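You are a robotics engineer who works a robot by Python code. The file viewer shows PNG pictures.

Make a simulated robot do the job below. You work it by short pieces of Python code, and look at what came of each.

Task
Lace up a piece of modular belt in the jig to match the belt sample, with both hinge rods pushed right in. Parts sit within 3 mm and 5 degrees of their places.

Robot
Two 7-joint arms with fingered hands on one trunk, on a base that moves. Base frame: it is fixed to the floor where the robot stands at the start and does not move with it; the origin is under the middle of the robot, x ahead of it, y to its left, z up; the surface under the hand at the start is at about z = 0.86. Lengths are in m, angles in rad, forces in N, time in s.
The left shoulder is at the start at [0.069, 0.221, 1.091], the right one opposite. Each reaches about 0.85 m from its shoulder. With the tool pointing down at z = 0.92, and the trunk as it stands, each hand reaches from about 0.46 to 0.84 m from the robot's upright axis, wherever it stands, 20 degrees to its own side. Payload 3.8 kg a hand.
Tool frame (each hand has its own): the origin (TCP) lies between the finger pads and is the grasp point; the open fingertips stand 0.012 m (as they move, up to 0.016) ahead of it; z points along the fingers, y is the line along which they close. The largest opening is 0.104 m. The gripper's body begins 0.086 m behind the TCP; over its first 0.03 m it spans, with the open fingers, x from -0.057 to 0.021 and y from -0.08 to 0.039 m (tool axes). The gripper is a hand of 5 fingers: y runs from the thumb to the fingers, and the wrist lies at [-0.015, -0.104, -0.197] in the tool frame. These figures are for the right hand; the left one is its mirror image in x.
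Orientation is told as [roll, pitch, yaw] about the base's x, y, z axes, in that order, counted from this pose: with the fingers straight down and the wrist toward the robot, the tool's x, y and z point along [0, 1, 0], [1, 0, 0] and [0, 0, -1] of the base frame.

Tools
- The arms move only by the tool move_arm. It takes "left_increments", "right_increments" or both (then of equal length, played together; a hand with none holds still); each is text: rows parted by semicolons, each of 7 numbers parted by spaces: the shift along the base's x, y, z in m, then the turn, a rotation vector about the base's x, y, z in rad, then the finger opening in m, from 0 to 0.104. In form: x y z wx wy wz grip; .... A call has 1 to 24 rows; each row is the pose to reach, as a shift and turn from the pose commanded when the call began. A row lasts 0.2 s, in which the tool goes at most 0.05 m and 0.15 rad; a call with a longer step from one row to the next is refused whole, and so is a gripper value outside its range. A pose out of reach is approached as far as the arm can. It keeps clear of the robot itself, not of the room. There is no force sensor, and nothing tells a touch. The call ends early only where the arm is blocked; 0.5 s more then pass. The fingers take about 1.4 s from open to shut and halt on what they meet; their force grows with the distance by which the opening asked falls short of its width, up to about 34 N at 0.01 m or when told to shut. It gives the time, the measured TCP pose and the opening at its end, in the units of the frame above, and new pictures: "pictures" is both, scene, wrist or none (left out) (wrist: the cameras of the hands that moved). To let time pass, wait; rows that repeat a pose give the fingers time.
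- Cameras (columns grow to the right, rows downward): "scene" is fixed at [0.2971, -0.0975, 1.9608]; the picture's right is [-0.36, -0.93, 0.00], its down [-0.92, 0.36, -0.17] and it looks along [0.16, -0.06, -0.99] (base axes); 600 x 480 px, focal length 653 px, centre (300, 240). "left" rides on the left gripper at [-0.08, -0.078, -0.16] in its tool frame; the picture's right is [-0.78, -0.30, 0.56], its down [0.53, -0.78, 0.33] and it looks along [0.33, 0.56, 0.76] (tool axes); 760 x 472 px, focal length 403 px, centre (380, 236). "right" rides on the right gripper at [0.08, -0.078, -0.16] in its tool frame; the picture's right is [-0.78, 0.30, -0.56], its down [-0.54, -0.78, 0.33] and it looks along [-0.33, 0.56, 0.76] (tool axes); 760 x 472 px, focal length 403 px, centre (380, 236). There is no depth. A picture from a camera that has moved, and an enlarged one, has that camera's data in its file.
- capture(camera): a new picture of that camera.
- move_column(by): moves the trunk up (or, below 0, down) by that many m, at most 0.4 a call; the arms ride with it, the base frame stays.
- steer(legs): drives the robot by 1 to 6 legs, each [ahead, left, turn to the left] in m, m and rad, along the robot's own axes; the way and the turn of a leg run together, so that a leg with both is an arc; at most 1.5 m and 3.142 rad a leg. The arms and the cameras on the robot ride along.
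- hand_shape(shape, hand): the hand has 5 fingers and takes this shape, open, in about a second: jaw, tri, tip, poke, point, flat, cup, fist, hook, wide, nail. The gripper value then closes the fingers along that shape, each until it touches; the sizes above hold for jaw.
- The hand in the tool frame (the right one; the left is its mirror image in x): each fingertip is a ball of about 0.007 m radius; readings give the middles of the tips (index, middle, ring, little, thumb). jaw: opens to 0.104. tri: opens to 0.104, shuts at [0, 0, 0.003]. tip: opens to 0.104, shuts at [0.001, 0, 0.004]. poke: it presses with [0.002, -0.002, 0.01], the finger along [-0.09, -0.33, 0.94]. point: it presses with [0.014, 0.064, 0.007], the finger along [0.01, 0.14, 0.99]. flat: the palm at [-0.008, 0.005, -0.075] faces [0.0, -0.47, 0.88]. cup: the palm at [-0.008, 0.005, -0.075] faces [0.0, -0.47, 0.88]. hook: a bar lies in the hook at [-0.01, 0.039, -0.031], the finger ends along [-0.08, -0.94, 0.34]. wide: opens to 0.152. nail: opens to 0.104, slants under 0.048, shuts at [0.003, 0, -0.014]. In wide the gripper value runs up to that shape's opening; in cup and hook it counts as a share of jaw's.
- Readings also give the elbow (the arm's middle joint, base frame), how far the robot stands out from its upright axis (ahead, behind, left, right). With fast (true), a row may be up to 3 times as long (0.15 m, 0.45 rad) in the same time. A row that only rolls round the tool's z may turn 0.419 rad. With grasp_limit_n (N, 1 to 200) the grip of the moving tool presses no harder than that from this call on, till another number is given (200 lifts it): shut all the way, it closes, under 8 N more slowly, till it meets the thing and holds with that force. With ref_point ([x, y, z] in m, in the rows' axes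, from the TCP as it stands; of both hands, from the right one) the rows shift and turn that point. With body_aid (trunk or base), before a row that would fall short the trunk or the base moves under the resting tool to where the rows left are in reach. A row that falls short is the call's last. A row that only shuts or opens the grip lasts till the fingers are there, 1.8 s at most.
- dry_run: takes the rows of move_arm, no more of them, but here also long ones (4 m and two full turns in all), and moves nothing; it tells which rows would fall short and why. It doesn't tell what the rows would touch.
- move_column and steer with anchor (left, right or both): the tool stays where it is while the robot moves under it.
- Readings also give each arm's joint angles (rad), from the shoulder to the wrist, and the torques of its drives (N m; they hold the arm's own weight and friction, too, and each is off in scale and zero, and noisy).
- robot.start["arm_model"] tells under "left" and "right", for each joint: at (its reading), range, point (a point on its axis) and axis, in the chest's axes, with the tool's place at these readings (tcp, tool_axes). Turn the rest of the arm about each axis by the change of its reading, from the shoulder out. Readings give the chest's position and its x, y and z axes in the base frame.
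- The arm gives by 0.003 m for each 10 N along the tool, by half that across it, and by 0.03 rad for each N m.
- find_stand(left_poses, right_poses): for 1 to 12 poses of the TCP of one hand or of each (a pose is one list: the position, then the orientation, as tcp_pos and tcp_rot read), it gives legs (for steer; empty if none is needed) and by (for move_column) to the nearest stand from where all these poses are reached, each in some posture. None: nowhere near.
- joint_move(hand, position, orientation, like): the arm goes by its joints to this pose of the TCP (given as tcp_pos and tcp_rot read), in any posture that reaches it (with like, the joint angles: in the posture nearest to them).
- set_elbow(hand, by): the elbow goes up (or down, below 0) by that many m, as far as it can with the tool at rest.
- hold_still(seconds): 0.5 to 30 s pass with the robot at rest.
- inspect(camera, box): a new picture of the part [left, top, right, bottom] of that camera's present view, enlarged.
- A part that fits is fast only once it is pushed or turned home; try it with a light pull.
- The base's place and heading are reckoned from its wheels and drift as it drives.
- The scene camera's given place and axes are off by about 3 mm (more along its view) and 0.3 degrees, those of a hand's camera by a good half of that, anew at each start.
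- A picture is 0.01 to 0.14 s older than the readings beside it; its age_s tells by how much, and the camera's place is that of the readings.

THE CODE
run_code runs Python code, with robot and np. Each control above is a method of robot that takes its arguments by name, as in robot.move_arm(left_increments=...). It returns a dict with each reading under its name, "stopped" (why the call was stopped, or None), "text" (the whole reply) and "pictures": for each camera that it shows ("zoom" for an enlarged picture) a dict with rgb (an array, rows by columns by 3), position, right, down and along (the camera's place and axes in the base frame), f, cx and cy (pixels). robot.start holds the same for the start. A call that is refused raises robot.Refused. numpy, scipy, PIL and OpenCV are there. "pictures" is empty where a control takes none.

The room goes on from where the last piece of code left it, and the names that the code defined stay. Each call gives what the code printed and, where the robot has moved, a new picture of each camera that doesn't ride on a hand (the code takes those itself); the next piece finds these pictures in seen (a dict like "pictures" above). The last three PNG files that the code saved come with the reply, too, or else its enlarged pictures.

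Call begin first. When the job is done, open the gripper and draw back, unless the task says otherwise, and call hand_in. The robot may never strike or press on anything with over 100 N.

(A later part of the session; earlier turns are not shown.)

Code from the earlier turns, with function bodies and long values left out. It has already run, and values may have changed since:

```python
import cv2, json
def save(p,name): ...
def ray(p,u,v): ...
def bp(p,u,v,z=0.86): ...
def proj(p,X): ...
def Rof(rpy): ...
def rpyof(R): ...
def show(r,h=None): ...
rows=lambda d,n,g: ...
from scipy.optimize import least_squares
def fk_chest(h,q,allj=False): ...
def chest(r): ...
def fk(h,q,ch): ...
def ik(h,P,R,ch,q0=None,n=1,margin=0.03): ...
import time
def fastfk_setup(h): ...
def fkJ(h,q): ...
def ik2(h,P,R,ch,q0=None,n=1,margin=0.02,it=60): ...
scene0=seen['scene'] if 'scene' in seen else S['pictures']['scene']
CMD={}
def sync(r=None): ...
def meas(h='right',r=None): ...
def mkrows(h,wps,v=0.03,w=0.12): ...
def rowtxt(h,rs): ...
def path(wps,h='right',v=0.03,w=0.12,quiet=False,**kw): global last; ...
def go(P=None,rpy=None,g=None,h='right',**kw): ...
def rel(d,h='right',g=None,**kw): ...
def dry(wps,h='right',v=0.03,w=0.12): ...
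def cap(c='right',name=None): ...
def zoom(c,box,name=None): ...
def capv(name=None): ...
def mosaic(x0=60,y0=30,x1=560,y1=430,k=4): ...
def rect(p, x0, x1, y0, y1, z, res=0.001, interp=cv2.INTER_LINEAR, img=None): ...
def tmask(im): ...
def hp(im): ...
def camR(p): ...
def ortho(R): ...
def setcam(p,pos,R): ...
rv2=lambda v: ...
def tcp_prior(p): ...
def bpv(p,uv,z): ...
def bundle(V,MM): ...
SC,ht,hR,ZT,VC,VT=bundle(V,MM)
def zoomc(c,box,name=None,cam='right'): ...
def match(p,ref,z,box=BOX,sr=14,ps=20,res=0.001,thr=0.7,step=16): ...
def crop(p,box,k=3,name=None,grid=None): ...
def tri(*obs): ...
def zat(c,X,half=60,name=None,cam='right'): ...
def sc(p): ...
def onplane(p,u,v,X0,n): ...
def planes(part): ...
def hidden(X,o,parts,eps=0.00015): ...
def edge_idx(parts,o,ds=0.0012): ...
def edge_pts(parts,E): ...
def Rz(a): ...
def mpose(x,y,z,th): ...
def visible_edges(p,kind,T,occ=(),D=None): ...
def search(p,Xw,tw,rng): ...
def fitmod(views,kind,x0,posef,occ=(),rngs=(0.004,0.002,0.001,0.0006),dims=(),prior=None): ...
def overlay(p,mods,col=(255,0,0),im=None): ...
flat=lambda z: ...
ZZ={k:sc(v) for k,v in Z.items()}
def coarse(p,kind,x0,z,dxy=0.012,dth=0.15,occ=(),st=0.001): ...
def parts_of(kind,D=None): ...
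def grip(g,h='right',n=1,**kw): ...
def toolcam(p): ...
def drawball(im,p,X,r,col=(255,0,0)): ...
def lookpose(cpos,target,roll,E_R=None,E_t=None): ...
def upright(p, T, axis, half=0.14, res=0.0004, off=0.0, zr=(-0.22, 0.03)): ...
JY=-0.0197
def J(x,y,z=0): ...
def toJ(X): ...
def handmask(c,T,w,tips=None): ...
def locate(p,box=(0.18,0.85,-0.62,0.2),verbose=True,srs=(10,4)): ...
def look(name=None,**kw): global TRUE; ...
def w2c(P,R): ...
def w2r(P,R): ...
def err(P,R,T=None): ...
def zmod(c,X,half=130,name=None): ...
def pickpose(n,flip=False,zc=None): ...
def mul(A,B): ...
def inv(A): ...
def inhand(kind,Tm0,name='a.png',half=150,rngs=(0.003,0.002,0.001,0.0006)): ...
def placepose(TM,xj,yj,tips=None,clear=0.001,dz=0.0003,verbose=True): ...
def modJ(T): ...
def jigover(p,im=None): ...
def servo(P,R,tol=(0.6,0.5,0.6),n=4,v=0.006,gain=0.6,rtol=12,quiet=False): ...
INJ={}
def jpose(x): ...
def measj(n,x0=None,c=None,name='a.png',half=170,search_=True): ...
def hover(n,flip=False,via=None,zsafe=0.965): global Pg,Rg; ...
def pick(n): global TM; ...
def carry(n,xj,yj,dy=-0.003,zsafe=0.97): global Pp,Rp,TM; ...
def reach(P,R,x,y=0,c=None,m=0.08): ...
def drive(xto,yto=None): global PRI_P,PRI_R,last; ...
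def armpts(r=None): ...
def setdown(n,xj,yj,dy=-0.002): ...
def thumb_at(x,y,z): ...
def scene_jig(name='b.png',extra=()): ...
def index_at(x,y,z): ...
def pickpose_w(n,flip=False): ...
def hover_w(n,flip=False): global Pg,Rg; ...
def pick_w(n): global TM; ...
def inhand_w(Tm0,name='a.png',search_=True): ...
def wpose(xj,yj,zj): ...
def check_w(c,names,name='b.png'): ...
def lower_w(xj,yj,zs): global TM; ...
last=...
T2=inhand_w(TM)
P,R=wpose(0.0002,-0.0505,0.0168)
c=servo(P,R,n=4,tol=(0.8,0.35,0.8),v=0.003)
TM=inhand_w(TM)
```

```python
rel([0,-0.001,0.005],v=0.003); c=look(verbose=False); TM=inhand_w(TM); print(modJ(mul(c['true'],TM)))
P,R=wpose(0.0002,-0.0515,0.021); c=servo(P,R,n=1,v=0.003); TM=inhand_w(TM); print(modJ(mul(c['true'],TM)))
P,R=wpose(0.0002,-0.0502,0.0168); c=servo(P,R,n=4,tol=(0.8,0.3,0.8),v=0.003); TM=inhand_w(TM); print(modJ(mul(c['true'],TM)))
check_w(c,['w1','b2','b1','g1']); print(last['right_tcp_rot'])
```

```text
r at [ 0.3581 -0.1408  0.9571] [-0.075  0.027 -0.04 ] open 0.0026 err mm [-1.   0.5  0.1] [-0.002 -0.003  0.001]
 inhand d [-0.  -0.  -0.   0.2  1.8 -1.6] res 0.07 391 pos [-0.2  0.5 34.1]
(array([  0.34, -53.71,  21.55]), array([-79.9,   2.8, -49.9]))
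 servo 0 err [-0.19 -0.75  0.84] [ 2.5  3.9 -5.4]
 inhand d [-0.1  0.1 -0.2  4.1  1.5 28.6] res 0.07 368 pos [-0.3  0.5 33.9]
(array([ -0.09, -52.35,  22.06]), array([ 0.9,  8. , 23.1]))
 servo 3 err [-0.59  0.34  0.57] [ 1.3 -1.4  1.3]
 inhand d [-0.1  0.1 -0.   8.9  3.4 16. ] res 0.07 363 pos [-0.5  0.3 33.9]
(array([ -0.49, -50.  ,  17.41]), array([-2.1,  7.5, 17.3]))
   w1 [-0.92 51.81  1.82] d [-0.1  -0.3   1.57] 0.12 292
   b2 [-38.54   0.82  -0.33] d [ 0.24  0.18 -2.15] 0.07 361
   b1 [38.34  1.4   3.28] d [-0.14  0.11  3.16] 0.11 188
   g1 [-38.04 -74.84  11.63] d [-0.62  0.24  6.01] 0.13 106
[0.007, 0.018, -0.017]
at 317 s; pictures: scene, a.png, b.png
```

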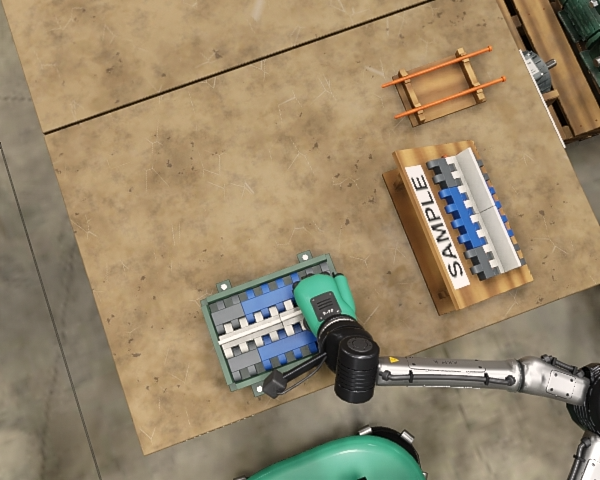

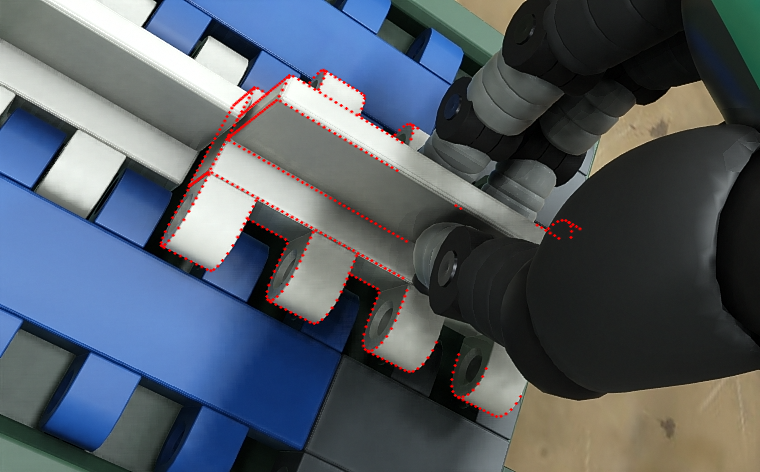

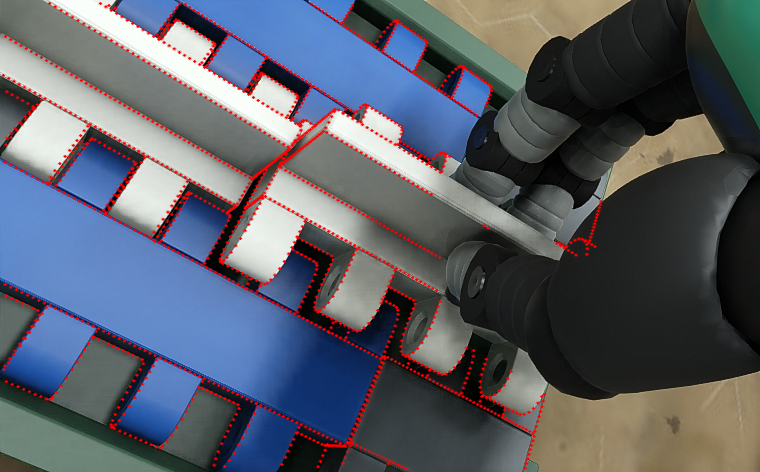

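```python
def lower2(xj,yj,zs):
    for zj in zs:
        P,R=wpose(xj,yj,zj); c=servo(P,R,n=3 if zj>0.015 else 1,tol=(0.8,0.3,0.7),v=0.003,quiet=True); T2=inhand_w(TM)
        mj=modJ(mul(c['true'],T2)); print('z',zj,mj,'tool err',err(P,R)[0]); dz=T2[0][2]-TM[0][2]
        if dz<-0.0012 or mj[0][2]-zj*1e3>1.6 or abs(mj[1][0])>30: print('stop'); return c,False
    return c,True
c,ok=lower2(0.0,-0.0499,[0.0158,0.013,0.009,0.004])
```

```text
inhand d [-0.  -0.   0.   0.1 -0.6  0.4] res 0.07 355 pos [-0.5  0.3 33.9]
z 0.0158 (array([ -0.22, -49.97,  15.93]), array([-1.8,  8.3,  0.7])) tool err [0.07 0.01 0.14]
 inhand d [-0.   0.   0.   0.9  0.3  0.2] res 0.07 361 pos [-0.5  0.3 33.9]
z 0.013 (array([  1.27, -49.62,  12.98]), array([ 2.4, -1.6, -0.5])) tool err [1.2  0.18 0.  ]
 inhand d [-0.   0.  -0.   1.3 -0.   1.3] res 0.07 375 pos [-0.5  0.3 33.9]
z 0.009 (array([ -0.19, -50.23,   9.91]), array([ 2.5, -2.1,  0.1])) tool err [-0.28 -0.39  0.9 ]
 inhand d [  0.1  -0.5  -0.7   1.7 -16.9   5.3] res 0.11 298 pos [ 0.1 -0.2 33.2]
z 0.004 (array([ -0.05, -49.72,   4.02]), array([10.5,  3.2,  4.6])) tool err [ 0.55 -0.26 -0.71]
at 320 s; pictures: scene, a.png
```

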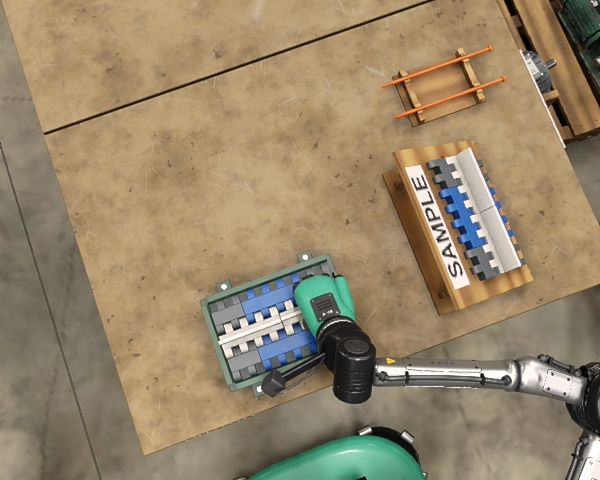

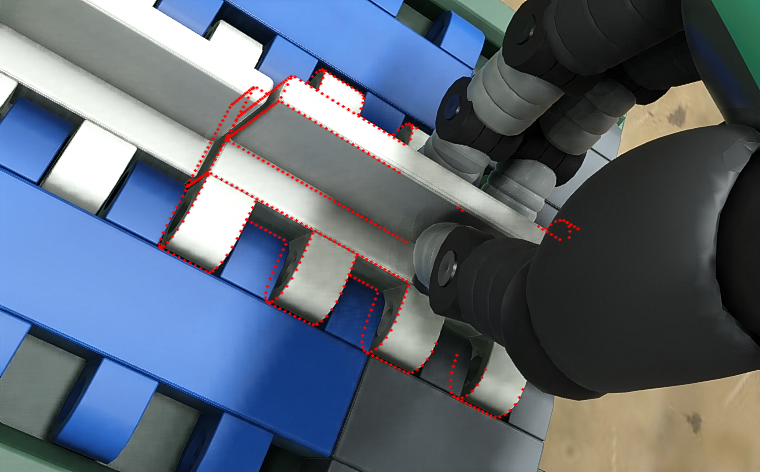

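```python
P,R=wpose(0.0,-0.0499,0.0); c=servo(P,R,n=2,tol=(0.6,0.5,0.7),v=0.002)
grip(0.025); rel([0,0,0.04],v=0.008); measj('w2',[0,-0.0499,0],half=200)
path([(CMD['right'][0]+[0,0,0.03],None,None),([0.55,-0.14,1.0],Rof([0,0,0.9]),None)],v=0.025,w=0.1)
out=scene_jig()
```

```text
servo 1 err [-0.71  0.13 -0.39] [ 2.1 -2.4 -1.2]
r at [ 0.3565 -0.1406  0.9743] [ 0.012  0.009 -0.035] open 0.0245 err mm [-1.2 -0.9 -0.3] [ 0.002 -0.001 -0.004]
 in jig w2 [ -0.99 -49.6    0.98] res 0.1 362
r at [ 0.5486 -0.14    0.9999] [0.007 0.003 0.9  ] open 0.0245 err mm [-1.4  0.  -0.1] [ 0.002  0.007 -0.   ]
g3 scene [38.35 77.07  0.11] 0.12 wrist [38.37 77.09  0.29]
b1 scene [38.48  1.31 -2.98] 0.17 wrist [38.48  1.3   0.12]
g4 scene [ 38.43 -74.48  -1.29] 0.21 wrist [ 38.34 -74.27   2.16]
g2 scene [-38.92  76.58  -3.02] 0.08 wrist [-38.91  76.57  -4.08]
b2 scene [-38.97   0.68   0.72] 0.09 wrist [-38.78   0.64   1.82]
g1 scene [-37.91 -74.91   2.36] 0.14 wrist [-37.42 -75.08   5.62]
w1 scene [-0.68 51.93  0.13] 0.14 wrist [-0.82 52.11  0.25]
w2 scene [ -1.03 -49.84   1.24] 0.19 wrist [ -0.99 -49.6    0.98]
at 328 s; pictures: scene, a.png, b.png
```

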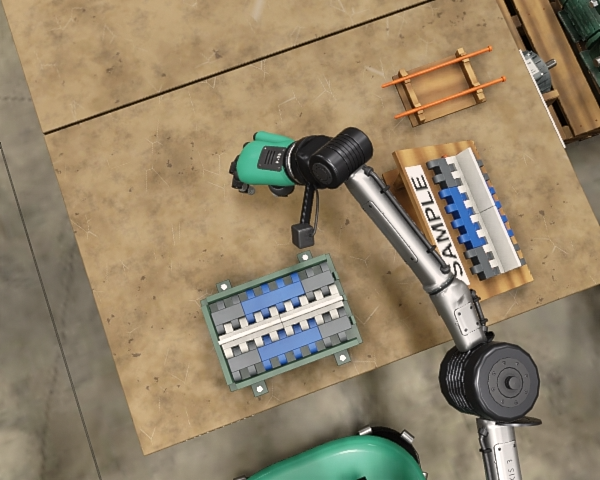

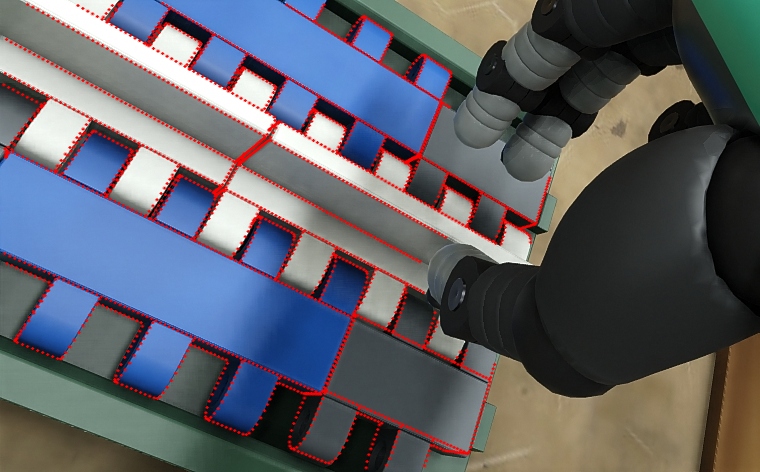

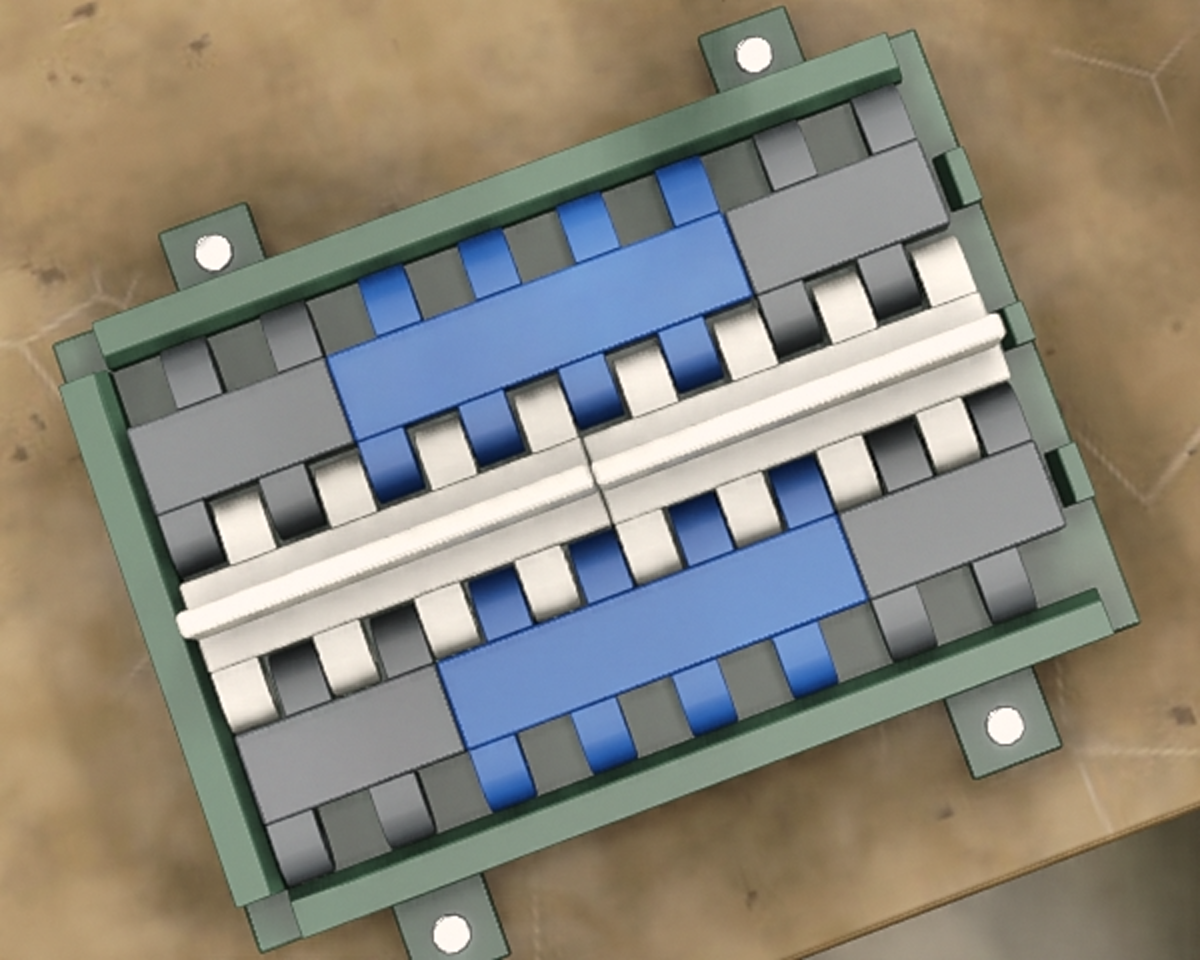

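```python
for n in out: INJ[n]=out[n]
path([([0.42,-0.2,1.02],Rof([0,0,1.35]),None)],v=0.025,w=0.1); c=look(); zE=zat(c,J(0,-0.1,0.007),90,'b.png'); print(last['right_elbow'])
path([([0.5,-0.2,1.06],Rof([0,0,0.2]),None)],v=0.025,w=0.1)
drive(-0.03)
path([([0.6,-0.3,1.06],Rof([0,0,0.0]),None),(*w2r([0.63,-0.56,1.03],Rof([0,0,0.3])),None)],v=0.025,w=0.1); print(armpts()[3:6].round(3))
cR=look('r.png')
```

```text
r at [ 0.418  -0.2015  1.0207] [-0.001 -0.001  1.344] open 0.0245 err mm [-2.  -1.5  0.7] [ 0.001 -0.001 -0.006]
 loc n 114 med 0.05 d [-0.3 -0.1 -0.3 -0.1  0.1  1. ] sd [0.16 0.12 0.21]
[0.121, -0.4176, 1.1127]
r at [ 0.4975 -0.2006  1.061 ] [ 0.002 -0.003  0.2  ] open 0.0245 err mm [-2.5 -0.6  1. ] [ 0.003 -0.003  0.   ]
 loc n 310 med 0.07 d [ 2.1 -0.3  0.3 -0.1  1.5 -0.6] sd [0.16 0.12 0.12]
 base [-0.0325, 0.0005, -0.011] OFF [1.4 0.4 0. ] 12.0 at tcp [3.7 7.9 0.3]
!! None err [-0.0043  0.0241  0.0039] [-0.    -0.002 -0.029]
time: 339.5
left_tcp_pos: [0.3972, 0.4152, 1.1313]
left_tcp_rot: [-0.004, 0.002, -0.008]
left_opening: 0.1038
left_shape: jaw
left_fingertips: [[-0.0057, 0.0585, 0.0031], [0.0106, 0.0588, 0.0038], [0.0275, 0.0603, 0.0001], [0.0424, 0.0571, -0.0187], [-0.0005, -0.0586, 0.0017]]
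left_joint angles: [0.738, 1.419, 0.258, 1.927, 1.484, -1.773, 0.323]
left_joint torques: [5.85, 12.37, 9.44, 1.38, -0.04, 1.18, -0.01]
left_elbow: [0.0785, 0.5088, 1.0888]
right_tcp_pos: [0.6176, -0.5438, 1.0339]
right_tcp_rot: [-0.001, -0.002, 0.259]
right_opening: 0.0245
right_shape: tri
right_fingertips: [[0.0091, 0.0198, 0.0035], [-0.0085, 0.0189, 0.0041], [-0.0243, -0.0068, -0.0544], [-0.0378, -0.0082, -0.0617], [0.0, -0.0203, 0.0025]]
right_joint angles: [1.941, 0.717, -1.119, 0.232, 1.494, -1.365, -0.782]
right_joint torques: [17.19, -2.07, 1.71, 3.38, 0.51, 0.46, 0.09]
right_elbow: [0.2543, -0.4008, 1.1613]
right hand out of reach, approached as far as the arm can: row 16 (row 16: the arm is stretched; short by 0.026 m and 0.017 rad)
right joints allow a turn about the tool's z of: [1.745, 0.0]
trunk travel left (down, up): [-0.186, 0.27]
robot x, y, heading: [-0.0325, 0.0005, -0.011]
stands out: [0.717, 0.344, 0.576, 0.631]
chest position: [-0.0087, -0.0011, 1.114]
chest axes: [[0.9822, -0.0123, -0.1876], [0.0126, 0.9999, 0.0001], [0.1876, -0.0024, 0.9822]]
Traceback (most recent call last):
  File "code71", line 6, in <module>
    path([([0.6,-0.3,1.06],Rof([0,0,0.0]),None),(*w2r([0.63,-0.56,1.03],Rof([0,0,0.3])),None)],v=0.025,w=0.1); print(armpts()[3:6].round(3))
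    ~~~~^^^^^^^^^^^^^^^^^^^^^^^^^^^^^^^^^^^^^^^^^^^^^^^^^^^^^^^^^^^^^^^^^^^^^^^^^^^^^^^^^^^^^^^^^^^^^^^^^^^^^
  File "code9", line 36, in path
    print('!!',last['stopped'],'err',e.round(4),er.round(3)); print(last['text']); raise RuntimeError('move short')
                                                                                   ^^^^^^^^^^^^^^^^^^^^^^^^^^^^^^^^
RuntimeError: move short
at 340 s; pictures: scene, b.png
```

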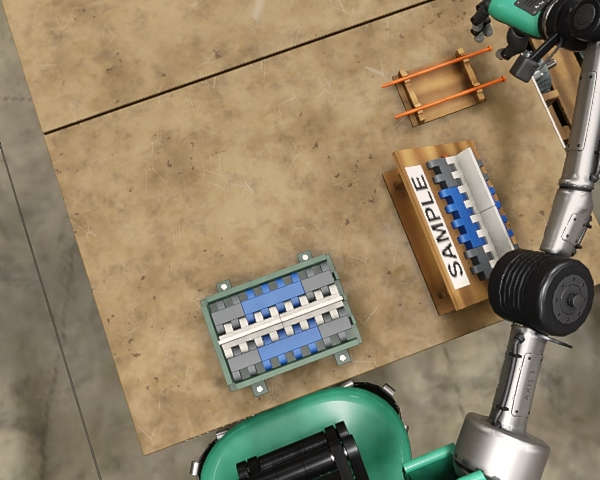

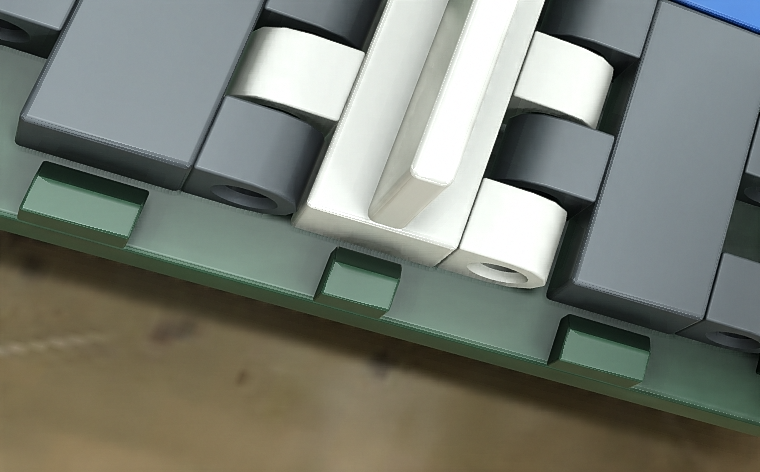

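```python
sync(); r=robot.move_arm(right_increments='-0.01 0.015 0 0 0 -0.03 0.025; -0.02 0.03 0 0 0 -0.06 0.025'); last=r; print(r['right_tcp_pos'],r['right_tcp_rot'],r['stopped']); sync(); CMD['right'][2]=0.025
cR=look('r.png')
```

```text
[0.5973, -0.5122, 1.0343] [-0.009, 0.001, 0.203] None
 loc n 232 med 0.06 d [-0.   0.9  0.1 -0.7  0.6  0. ] sd [0.12 0.12 0.15]
at 340 s; pictures: scene, r.png
```

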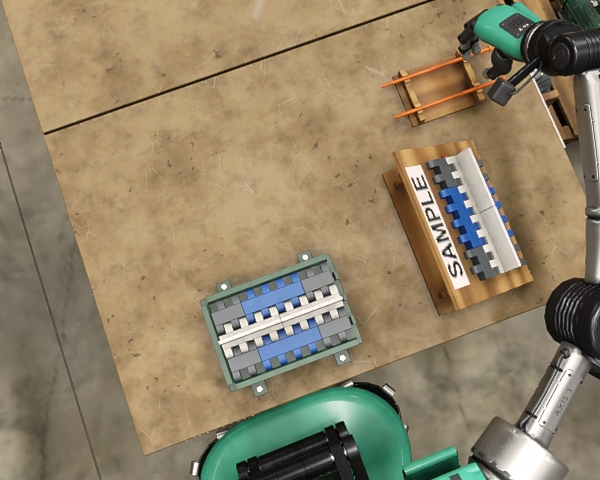

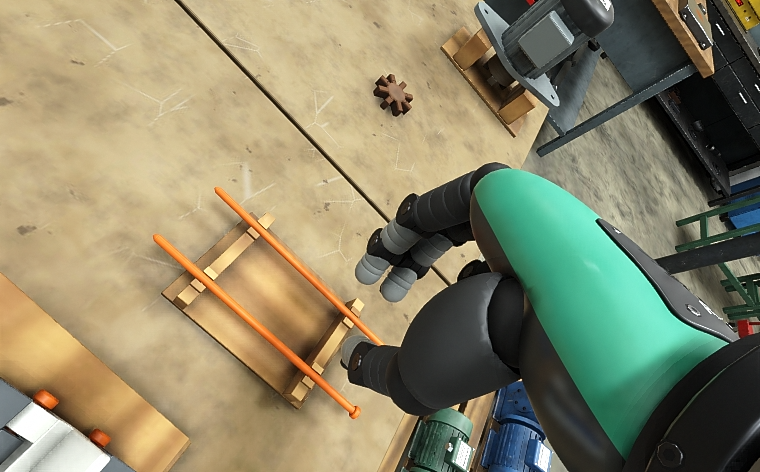

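```python
zR1=zoomc(cR,[130,170,310,282],'a.png'); zR2=zoomc(cR,[250,330,420,436],'b.png'); zR3=zoomc(cR,[0,370,150,463],'c.png')
```

```text
at 340 s; pictures: a.png, b.png, c.png
```

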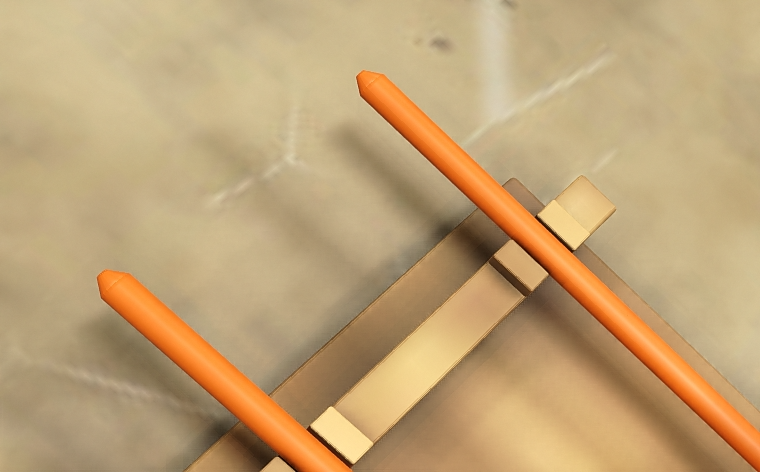

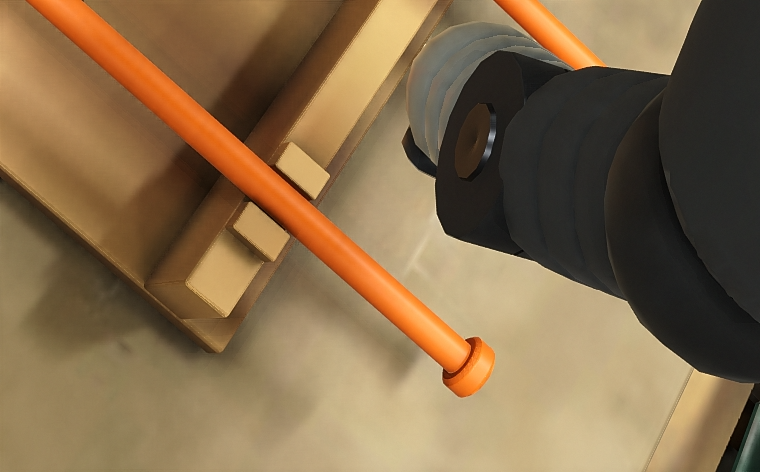

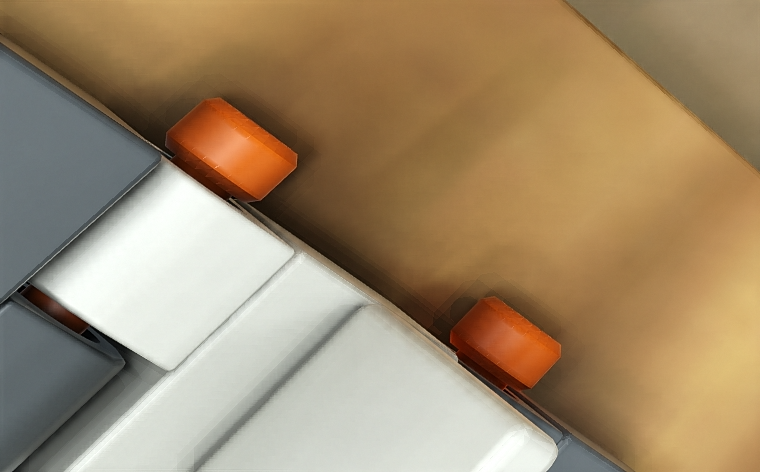

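```python
RD=dict(R=0.003,r0=0.001,lc=0.004,Ls=0.2,Rh=0.005,lh=0.006)
ANG=np.linspace(0,2*np.pi,48,endpoint=False)
def rodsolids(D):
    return [np.array([(0,D['r0']),(D['lc'],D['R']),(D['Ls'],D['R'])]),np.array([(D['Ls'],D['Rh']-0.001),(D['Ls']+0.001,D['Rh']),(D['Ls']+D['lh']-0.001,D['Rh']),(D['Ls']+D['lh'],D['Rh']-0.001)])]
def rodverts(x,D):
    # x: tip xyz, yaw, pitch ; the rod runs from the tip toward -y at yaw 0
    R=Rz(x[3])@rv2([x[4],0,0]); out=[]
    for so in rodsolids(D):
        L=np.stack([so[:,1:2]*np.cos(ANG),-so[:,0:1]+0*ANG,so[:,1:2]*np.sin(ANG)],-1).reshape(-1,3); out.append(L@R.T+x[:3])
    return np.vstack(out)
def rodaxis(x): return Rz(x[3])@rv2([x[4],0,0])@np.array([0,-1,0.])
def rodsamples(p,x,D,srange=(0,1),ymax=None):
    Vv=rodverts(x,D); uv=proj(p,Vv).astype(np.float32); n0=3*48; S_=[]; hulls=[]
    for off,sl in((0,slice(0,n0)),(n0,slice(n0,None))): hulls.append(cv2.convexHull(uv[sl],returnPoints=False).ravel()+off)
    H,W=p['rgb'].shape[:2]; ax=rodaxis(x)
    for k,h in enumerate(hulls):
        for i,j in zip(h,np.roll(h,-1)):
            n=max(1,int(np.linalg.norm(Vv[i]-Vv[j])/0.001))
            for s in (np.arange(n)+0.5)/n:
                X=Vv[i]*(1-s)+Vv[j]*s; sa=(X-x[:3])@ax; q=proj(p,X)
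                if not(srange[0]-1e-4<=sa<=srange[1]) or not(3<q[0]<W-3 and 3<q[1]<H-3): continue
                if ymax is not None and X[1]>ymax: continue
                if cv2.pointPolygonTest(uv[hulls[1-k]],(float(q[0]),float(q[1])),True)>-1: continue
                if 'mask' in p and not p['mask'][int(q[1]),int(q[0])]: continue
                S_.append((i,j,s))
    return np.array(S_).reshape(-1,3)
def rodpts(Vv,S_):
    A,B=Vv[S_[:,0].astype(int)],Vv[S_[:,1].astype(int)]; return A+(B-A)*S_[:,2:3],(B-A)/np.linalg.norm(B-A,axis=1)[:,None]
def orange(p):
    if 'or' not in p:
        f=cv2.GaussianBlur(p['rgb'].astype(np.float32),(0,0),0.7); o=(f[...,0]-f[...,1]*1.0-0.3*f[...,2])/(f.sum(2)+30); p['or']=np.dstack([np.clip(o,0.08,0.28)*600]*3).astype(np.float32)
    q=dict(p); q['g']=p['or']; return q
def fitrod(views,x0,dims=(),rngs=(0.004,0.002,0.001,0.0006),extra=None,**kw):
    x=np.r_[np.array(x0,float),[RD[k] for k in dims]]; Df=lambda x:{**RD,**dict(zip(dims,x[5:]))}
    for rng in rngs:
        obs=[]
        for p in views:
            S_=rodsamples(p,x,Df(x),**kw)
            if len(S_)<4: continue
            X,t=rodpts(rodverts(x,Df(x)),S_); q,n,ok,ppm=search(orange(p),X,t,rng); obs.append((p,S_[ok],q[ok],n[ok],ppm))
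        def f(x):
            Vv=rodverts(x,Df(x)); r=[((proj(p,rodpts(Vv,S_)[0])-q)*n).sum(1)/ppm*1e3 for p,S_,q,n,ppm in obs]
            if extra: r.append(extra(x))
            return np.concatenate(r)
        s=least_squares(f,x,loss='cauchy',f_scale=max(0.2,rng*1e3/4),x_scale=0.001); x=s.x
    return x,round(float(np.median(np.abs(s.fun))),3),[len(o[1]) for o in obs]
def rodover(p,x,im=None,**kw):
    im=p['rgb'].copy() if im is None else im; S_=rodsamples(p,x,RD,**kw)
    if len(S_):
        for u,v in proj(p,rodpts(rodverts(x,RD),S_)[0]): cv2.circle(im,(int((u-0.5)*16),int((v-0.5)*16)),14,(0,255,255),-1,cv2.LINE_AA,4)
    return im
zr=ZZ['rods']
tA,e1=tri((zR1,102,274),(zr,80,384)); tB,e2=tri((zR1,360,74),(zr,27,255)); hA,e3=tri((zR2,469,367),(zr,532,222)); print(tA,e1,tB,e2,hA,e3,np.linalg.norm(hA-tA))
yaw=np.arctan2(hA[0]-tA[0],-(hA[1]-tA[1])); RD['Ls']=np.linalg.norm(hA-tA)-0.003
xA,e,k=fitrod([zR1,zR2,zr],[*tA,yaw,0],dims=('R','r0','lc','Ls','Rh','lh'),rngs=(0.0015,0.001,0.0006,0.0005)); print((xA*1e3).round(2),e,k)
RD.update(dict(zip(('R','r0','lc','Ls','Rh','lh'),xA[5:]))); xA=xA[:5]
xB,e,k=fitrod([zR1,zr],[*tB,yaw,0],rngs=(0.002,0.001,0.0006)); print((xB*1e3).round(2),e,k)
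save(np.vstack([rodover(zR1,xB,rodover(zR1,xA)),rodover(zR2,xA)]),'a.png'); save(rodover(zr,xB,rodover(zr,xA)),'b.png')
```

```text
[ 0.61469261 -0.38974369  0.88892944] 2.8608367144327274e-05 [ 0.67483179 -0.3909331   0.88909093] 0.00020334203313491692 [ 0.61387443 -0.59809036  0.8797165 ] 6.41793908396223e-05 0.20855187284536825
[     611.08     -391.44      899.28      -17.16      -26.34        2.78        0.8         2.84      194.88        2.66 -7127725.33] 0.073 [101, 18, 6]
[ 674.58 -390.93  889.25  -16.54    6.22] 0.122 [199, 279]
Traceback (most recent call last):
  File "code74", line 59, in <module>
    save(np.vstack([rodover(zR1,xB,rodover(zR1,xA)),rodover(zR2,xA)]),'a.png'); save(rodover(zr,xB,rodover(zr,xA)),'b.png')
                                                                                     ~~~~~~~^^^^^^^^^^^^^^^^^^^^^^
  File "code74", line 49, in rodover
    im=p['rgb'].copy() if im is None else im; S_=rodsamples(p,x,RD,**kw)
                                                 ~~~~~~~~~~^^^^^^^^^^^^^
  File "code74", line 21, in rodsamples
    X=Vv[i]*(1-s)+Vv[j]*s; sa=(X-x[:3])@ax; q=proj(p,X)
                                              ~~~~^^^^^
  File "code2", line 14, in proj
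    w=X@np.array(p['along'])
        ~~~~~~~~^^^^^^^^^^^^
<run_path>.BrokenOff: this piece has run for an hour
at 340 s; pictures: a.png
```

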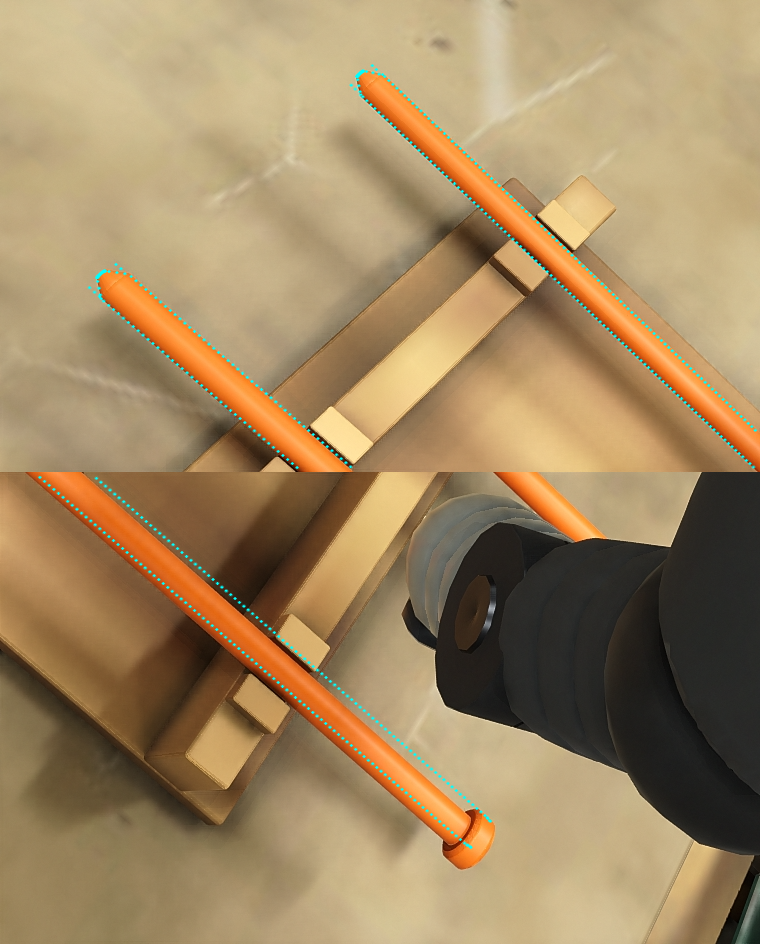

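```python
RD=dict(R=0.0028,r0=0.001,lc=0.004,Ls=0.2,Rh=0.0047,lh=0.0055)
def fitrod(views,x0,dims=(),rngs=(0.004,0.002,0.001,0.0006),extra=None,**kw):
    x=np.r_[np.array(x0,float),[RD[k] for k in dims]]; xi=x.copy(); Df=lambda x:{**RD,**dict(zip(dims,x[5:]))}
    bd=np.r_[0.02,0.02,0.02,0.3,0.3,[0.008 if k=='Ls' else RD[k]*0.6 for k in dims]]
    for rng in rngs:
        obs=[]
        for p in views:
            S_=rodsamples(p,x,Df(x),**kw)
            if len(S_)<4: continue
            X,t=rodpts(rodverts(x,Df(x)),S_); q,n,ok,ppm=search(orange(p),X,t,rng); obs.append((p,S_[ok],q[ok],n[ok],ppm))
        def f(x):
            Vv=rodverts(x,Df(x)); r=[((proj(p,rodpts(Vv,S_)[0])-q)*n).sum(1)/ppm*1e3 for p,S_,q,n,ppm in obs if len(S_)]
            r.append(0.1*(x-xi)/bd)
            if extra: r.append(extra(x))
            return np.concatenate(r)
        s=least_squares(f,x,loss='cauchy',f_scale=max(0.2,rng*1e3/4),x_scale=0.001,bounds=(xi-bd,xi+bd),max_nfev=40); x=s.x
    return x,round(float(np.median(np.abs(s.fun))),3),[len(o[1]) for o in obs]
hA=bp(zr,532,222,0.889); yaw=np.arctan2(hA[0]-tA[0],-(hA[1]-tA[1])); RD['Ls']=np.linalg.norm(hA-tA)-0.0027; print(hA,yaw,RD)
t0=time.time()
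xA,e,k=fitrod([zR1,zR2,zr],[*tA,yaw,0],dims=('R','r0','lc','Ls','Rh','lh'),rngs=(0.0012,0.0008,0.0005),extra=lambda x:np.full(30,x[4]*200)); print((xA*1e3).round(2),e,k)
RD.update(dict(zip(('R','r0','lc','Ls','Rh','lh'),xA[5:]))); xA=xA[:5]
xB,e,k=fitrod([zR1,zr],[*tB,yaw,0],rngs=(0.002,0.001,0.0006),extra=lambda x:np.full(30,x[4]*200)); print((xB*1e3).round(2),e,k,time.time()-t0)
save(np.vstack([rodover(zR1,xB,rodover(zR1,xA)),rodover(zR2,xA)]),'a.png'); save(rodover(zr,xB,rodover(zr,xA)),'b.png')
```

```text
[ 0.61120368 -0.59372969  0.889     ] -0.017102142970849016 {'R': 0.0028, 'r0': 0.001, 'lc': 0.004, 'Ls': np.float64(0.2013158480986834), 'Rh': 0.0047, 'lh': 0.0055}
[ 614.72 -389.73  888.96  -19.02    0.01    2.97    0.88    3.09  201.13    4.78    5.13] 0.057 [106, 195, 373]
[ 674.75 -390.94  888.91  -18.67    0.07] 0.066 [221, 336] 0.59014892578125
at 340 s; pictures: a.png, b.png
```

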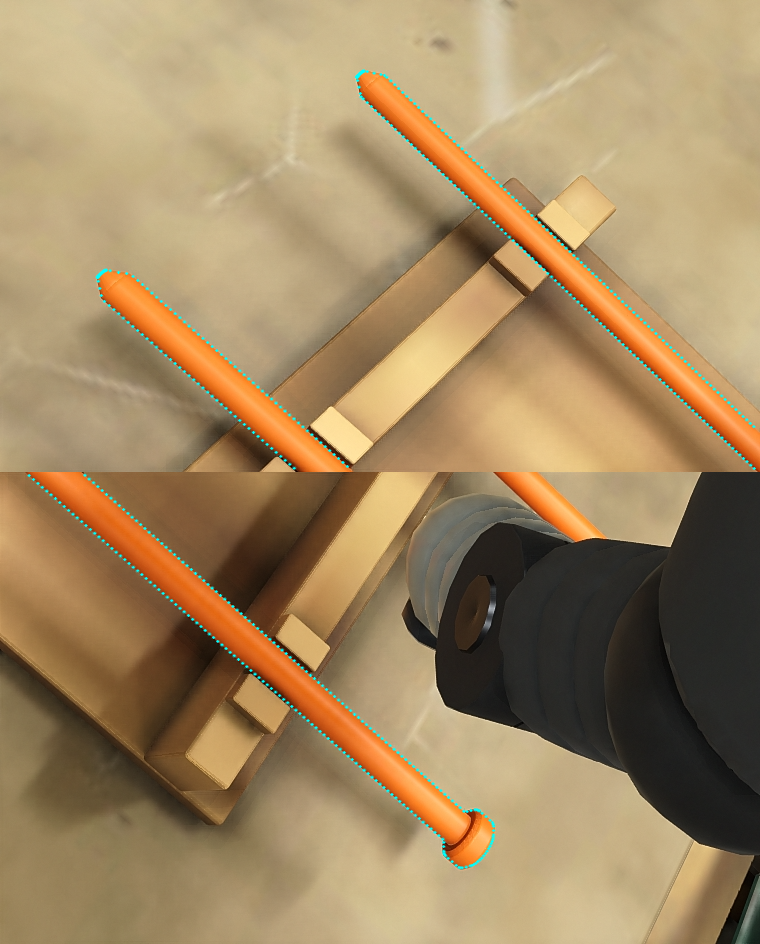

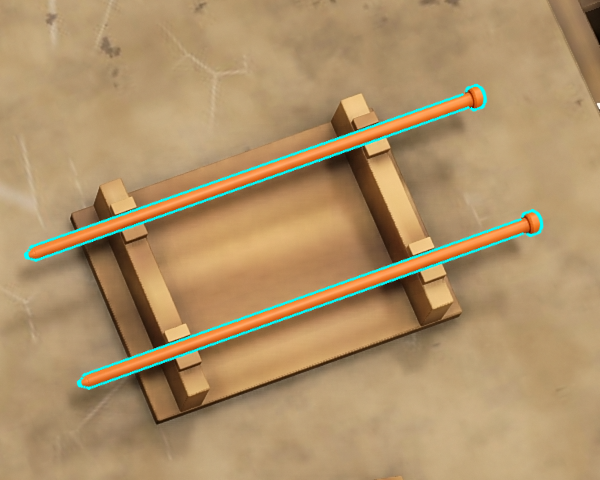

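```python
SG=0.066
def rodgrasp(x): return x[:3]+rodaxis(x)*SG+[0,0,0.0033],Rof([0,0,x[3]])
Pg,Rg=rodgrasp(xA); Pr,Rr=w2r(Pg,Rg); wps=[(Pr+[0,0,0.12],Rr,0.025),(Pr+[0,0,0.025],None,None)]; dry(wps+[(Pr,None,None)])
path(wps,v=0.02); print(armpts()[3:6].round(3)); c=look('r.png'); print(err(Pg,Rg))
```

```text
every row is in reach
right fingertips at the last pose, as now bent (base frame): [[0.627, -0.455, 0.887], [0.626, -0.473, 0.887], [0.599, -0.489, 0.946], [0.598, -0.501, 0.953], [0.587, -0.463, 0.888]]
r at [ 0.6066 -0.4629  0.9156] [ 0.01  -0.003 -0.03 ] open 0.0245 err mm [ 0.   0.5 -1.7] [ 0.01  -0.003  0.001]
[[ 0.173 -0.479  1.088]
 [ 0.28  -0.499  1.093]
 [ 0.501 -0.478  1.112]]
 loc n 125 med 0.08 d [ 1.  -0.1 -0.1  1.3  0.1  1.1] sd [0.05 0.08 0.18]
(array([ 1.78,  0.95, 23.26]), array([10.7, -3.2,  2.7]))
at 343 s; pictures: scene, r.png
```

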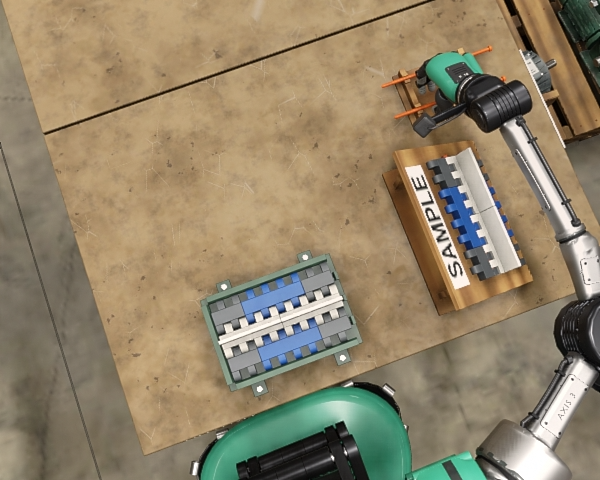

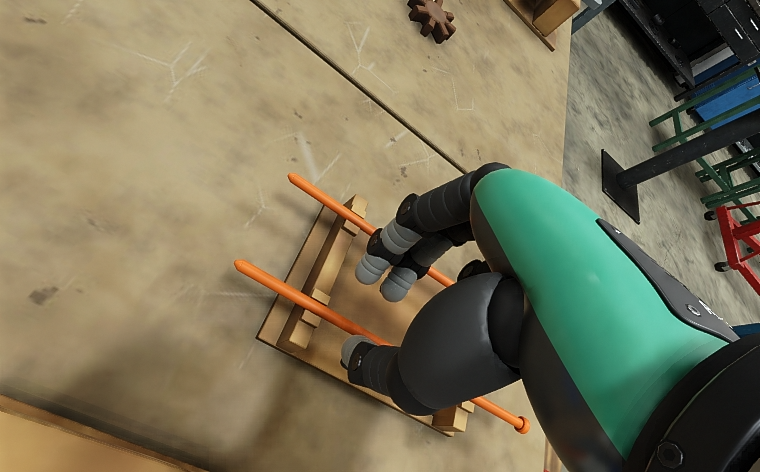

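```python
c=servo(Pg+[0,0,0.012],Rg,n=1); c=servo(Pg,Rg,n=5,tol=(0.5,1.0,0.5))
def zrod(c,X,half=130):
    z=zat(c,X,half); z['mask']=handmask(z,c['true'],last['right_opening']); return z
z=zrod(c,xA[:3]+rodaxis(xA)*0.035); x,e,k=fitrod([z],xA,rngs=(0.001,0.0006),srange=(0,0.07)); print((x*1e3).round(2),((x-xA)*1e3).round(2),e,k)
save(rodover(z,xA),'a.png')
```

```text
servo 0 err [ 0.04 -0.74  1.05] [-0.3  0.2 -7.5]
 servo 1 err [ 0.28  0.39 -0.31] [-2.  -0.7  0.5]
[ 617.13 -390.11  883.68  -86.23 -142.31] [   2.41   -0.38   -5.28  -67.21 -142.32] 0.025 [151]
at 345 s; pictures: scene, a.png
```

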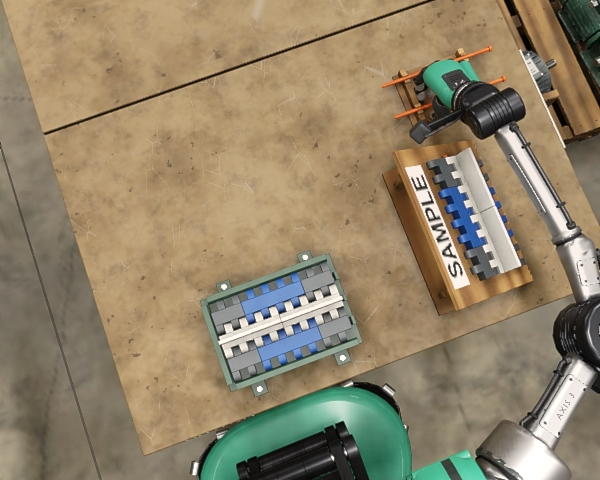

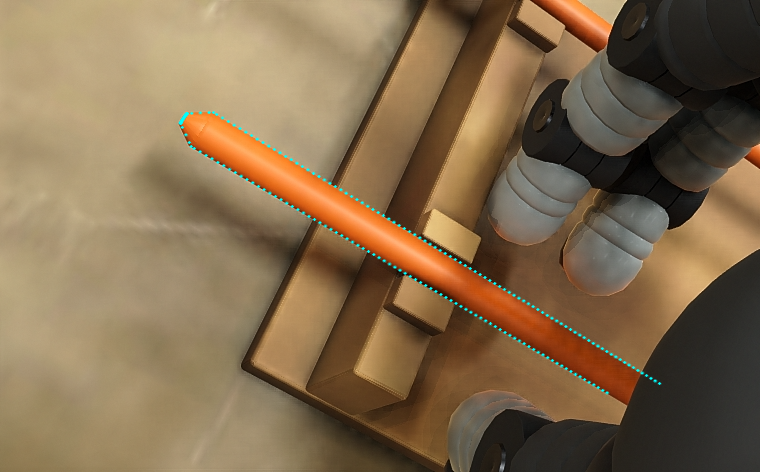

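```python
Tg=c['true']; tipT=Tg[1].T@(xA[:3]-Tg[0]); axT=Tg[1].T@rodaxis(xA); print(tipT*1e3,axT)
grip(0.012); r=grip(0.0,grasp_limit_n=10); print(r['right_opening'],(np.array(last['right_fingertips'])[[0,1,4]]*1e3).round(1).tolist())
rel([0,0,0.025],v=0.005); print(last['right_opening'],(np.array(last['right_fingertips'])[[0,1,4]]*1e3).round(1).tolist())
def rod_from_tool(T,tipT,axT):
    tip=T[0]+T[1]@tipT; a=T[1]@axT; return np.r_[tip,np.arctan2(a[0],-a[1]),-np.arcsin(a[2])]
c=look('r.png'); x=rod_from_tool(c['true'],tipT,axT); z=zrod(c,x[:3]+rodaxis(x)*0.035); save(rodover(z,x),'a.png')
```

```text
[65.60894805 -0.23943207  2.86576974] [-0.99999797 -0.00047937  0.00195493]
0.0032 [[8.5, 8.3, 4.8], [-8.6, 8.2, 4.6], [0.5, -7.3, 2.4]]
r at [ 0.6056 -0.4653  0.917 ] [-0.004  0.    -0.03 ] open 0.0023 err mm [ 1.2 -2.  -1.3] [ 0.006 -0.002 -0.003]
0.0023 [[8.9, 8.1, 4.2], [-8.6, 8.2, 4.6], [0.1, -8.2, 3.0]]
 loc n 120 med 0.07 d [ 0.2  0.9  0.6  2.  -0.  -0. ] sd [0.05 0.08 0.19]
at 348 s; pictures: scene, r.png, a.png
```

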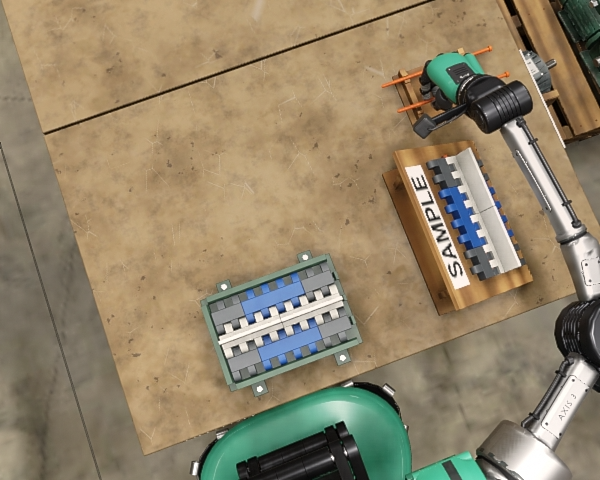

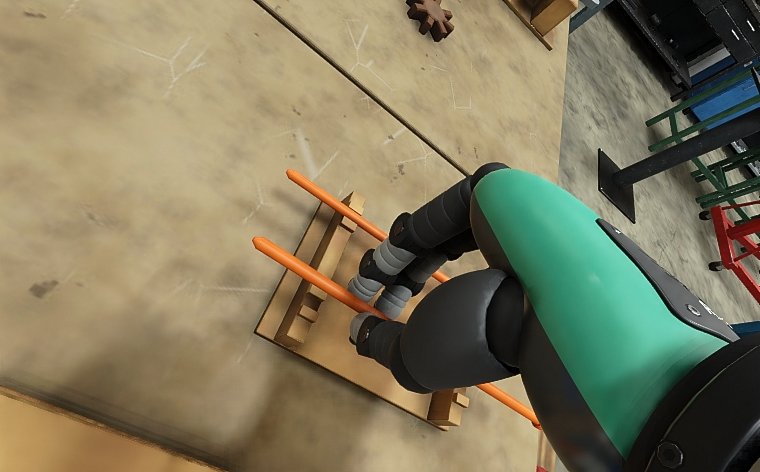

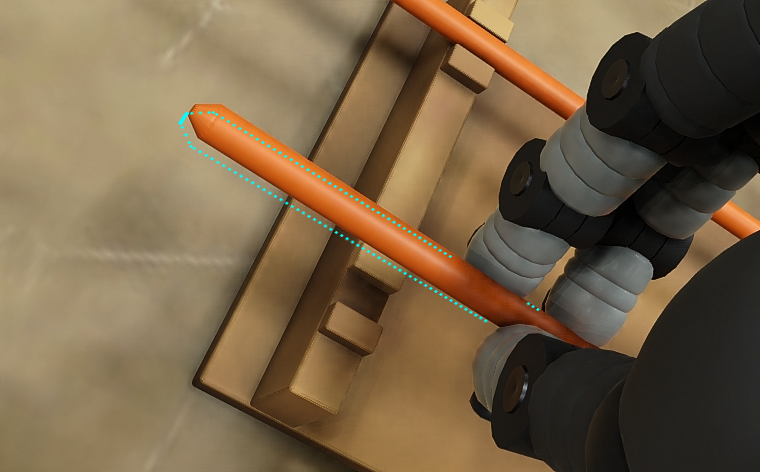

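```python
Rj=Rof([0,0,JY])
path([(CMD['right'][0]+[0,0,0.115],None,None),(*w2r([0.60,-0.30,1.035],Rj),None),(*w2r([0.56,-0.15,1.02],Rj),None)],v=0.018)
drive(-0.17)
path([(*w2r([0.468,-0.15,0.99],Rj),None),(*w2r([0.468,-0.16,0.928],Rj),None)],v=0.015)
c=look('r.png'); print(last['right_opening'],(np.array(last['right_fingertips'])[[0,1,4]]*1e3).round(1).tolist())
x=rod_from_tool(c['true'],tipT,axT)
SC1=setcam(scene0,SC['position'],camR(SC))
def zscene(X,half=75):
    u,v=proj(SC1,X); return sc(zoom('scene',[u-half,v-half*0.8,u+half,v+half*0.8]))
zs_=zscene(x[:3]+rodaxis(x)*0.1); save(rodover(zs_,x),'a.png')
```

```text
r at [ 0.5575 -0.1573  1.0188] [ 0.006  0.005 -0.032] open 0.0025 err mm [ 0.7 -0.2 -1.2] [ 0.006  0.005 -0.   ]
 loc n 203 med 0.04 d [-1.5  0.2  0.8  0.5  0.6  0.4] sd [0.08 0.14 0.14]
 base [-0.1694, 0.0029, -0.013] OFF [-0.2  0.4  0. ] 12.4 at tcp [1.7 5.6 0.8]
r at [ 0.4666 -0.1667  0.9268] [ 0.005 -0.001 -0.029] open 0.0025 err mm [ 0.5 -0.5 -1.2] [ 0.005 -0.001  0.003]
 loc n 213 med 0.06 d [ 0.1  0.8  0.1  0.  -0.3 -0.2] sd [0.05 0.06 0.17]
0.0025 [[8.9, 8.1, 4.2], [-8.0, 7.9, 4.0], [-0.6, -9.5, 2.1]]
at 359 s; pictures: scene, r.png, a.png
```

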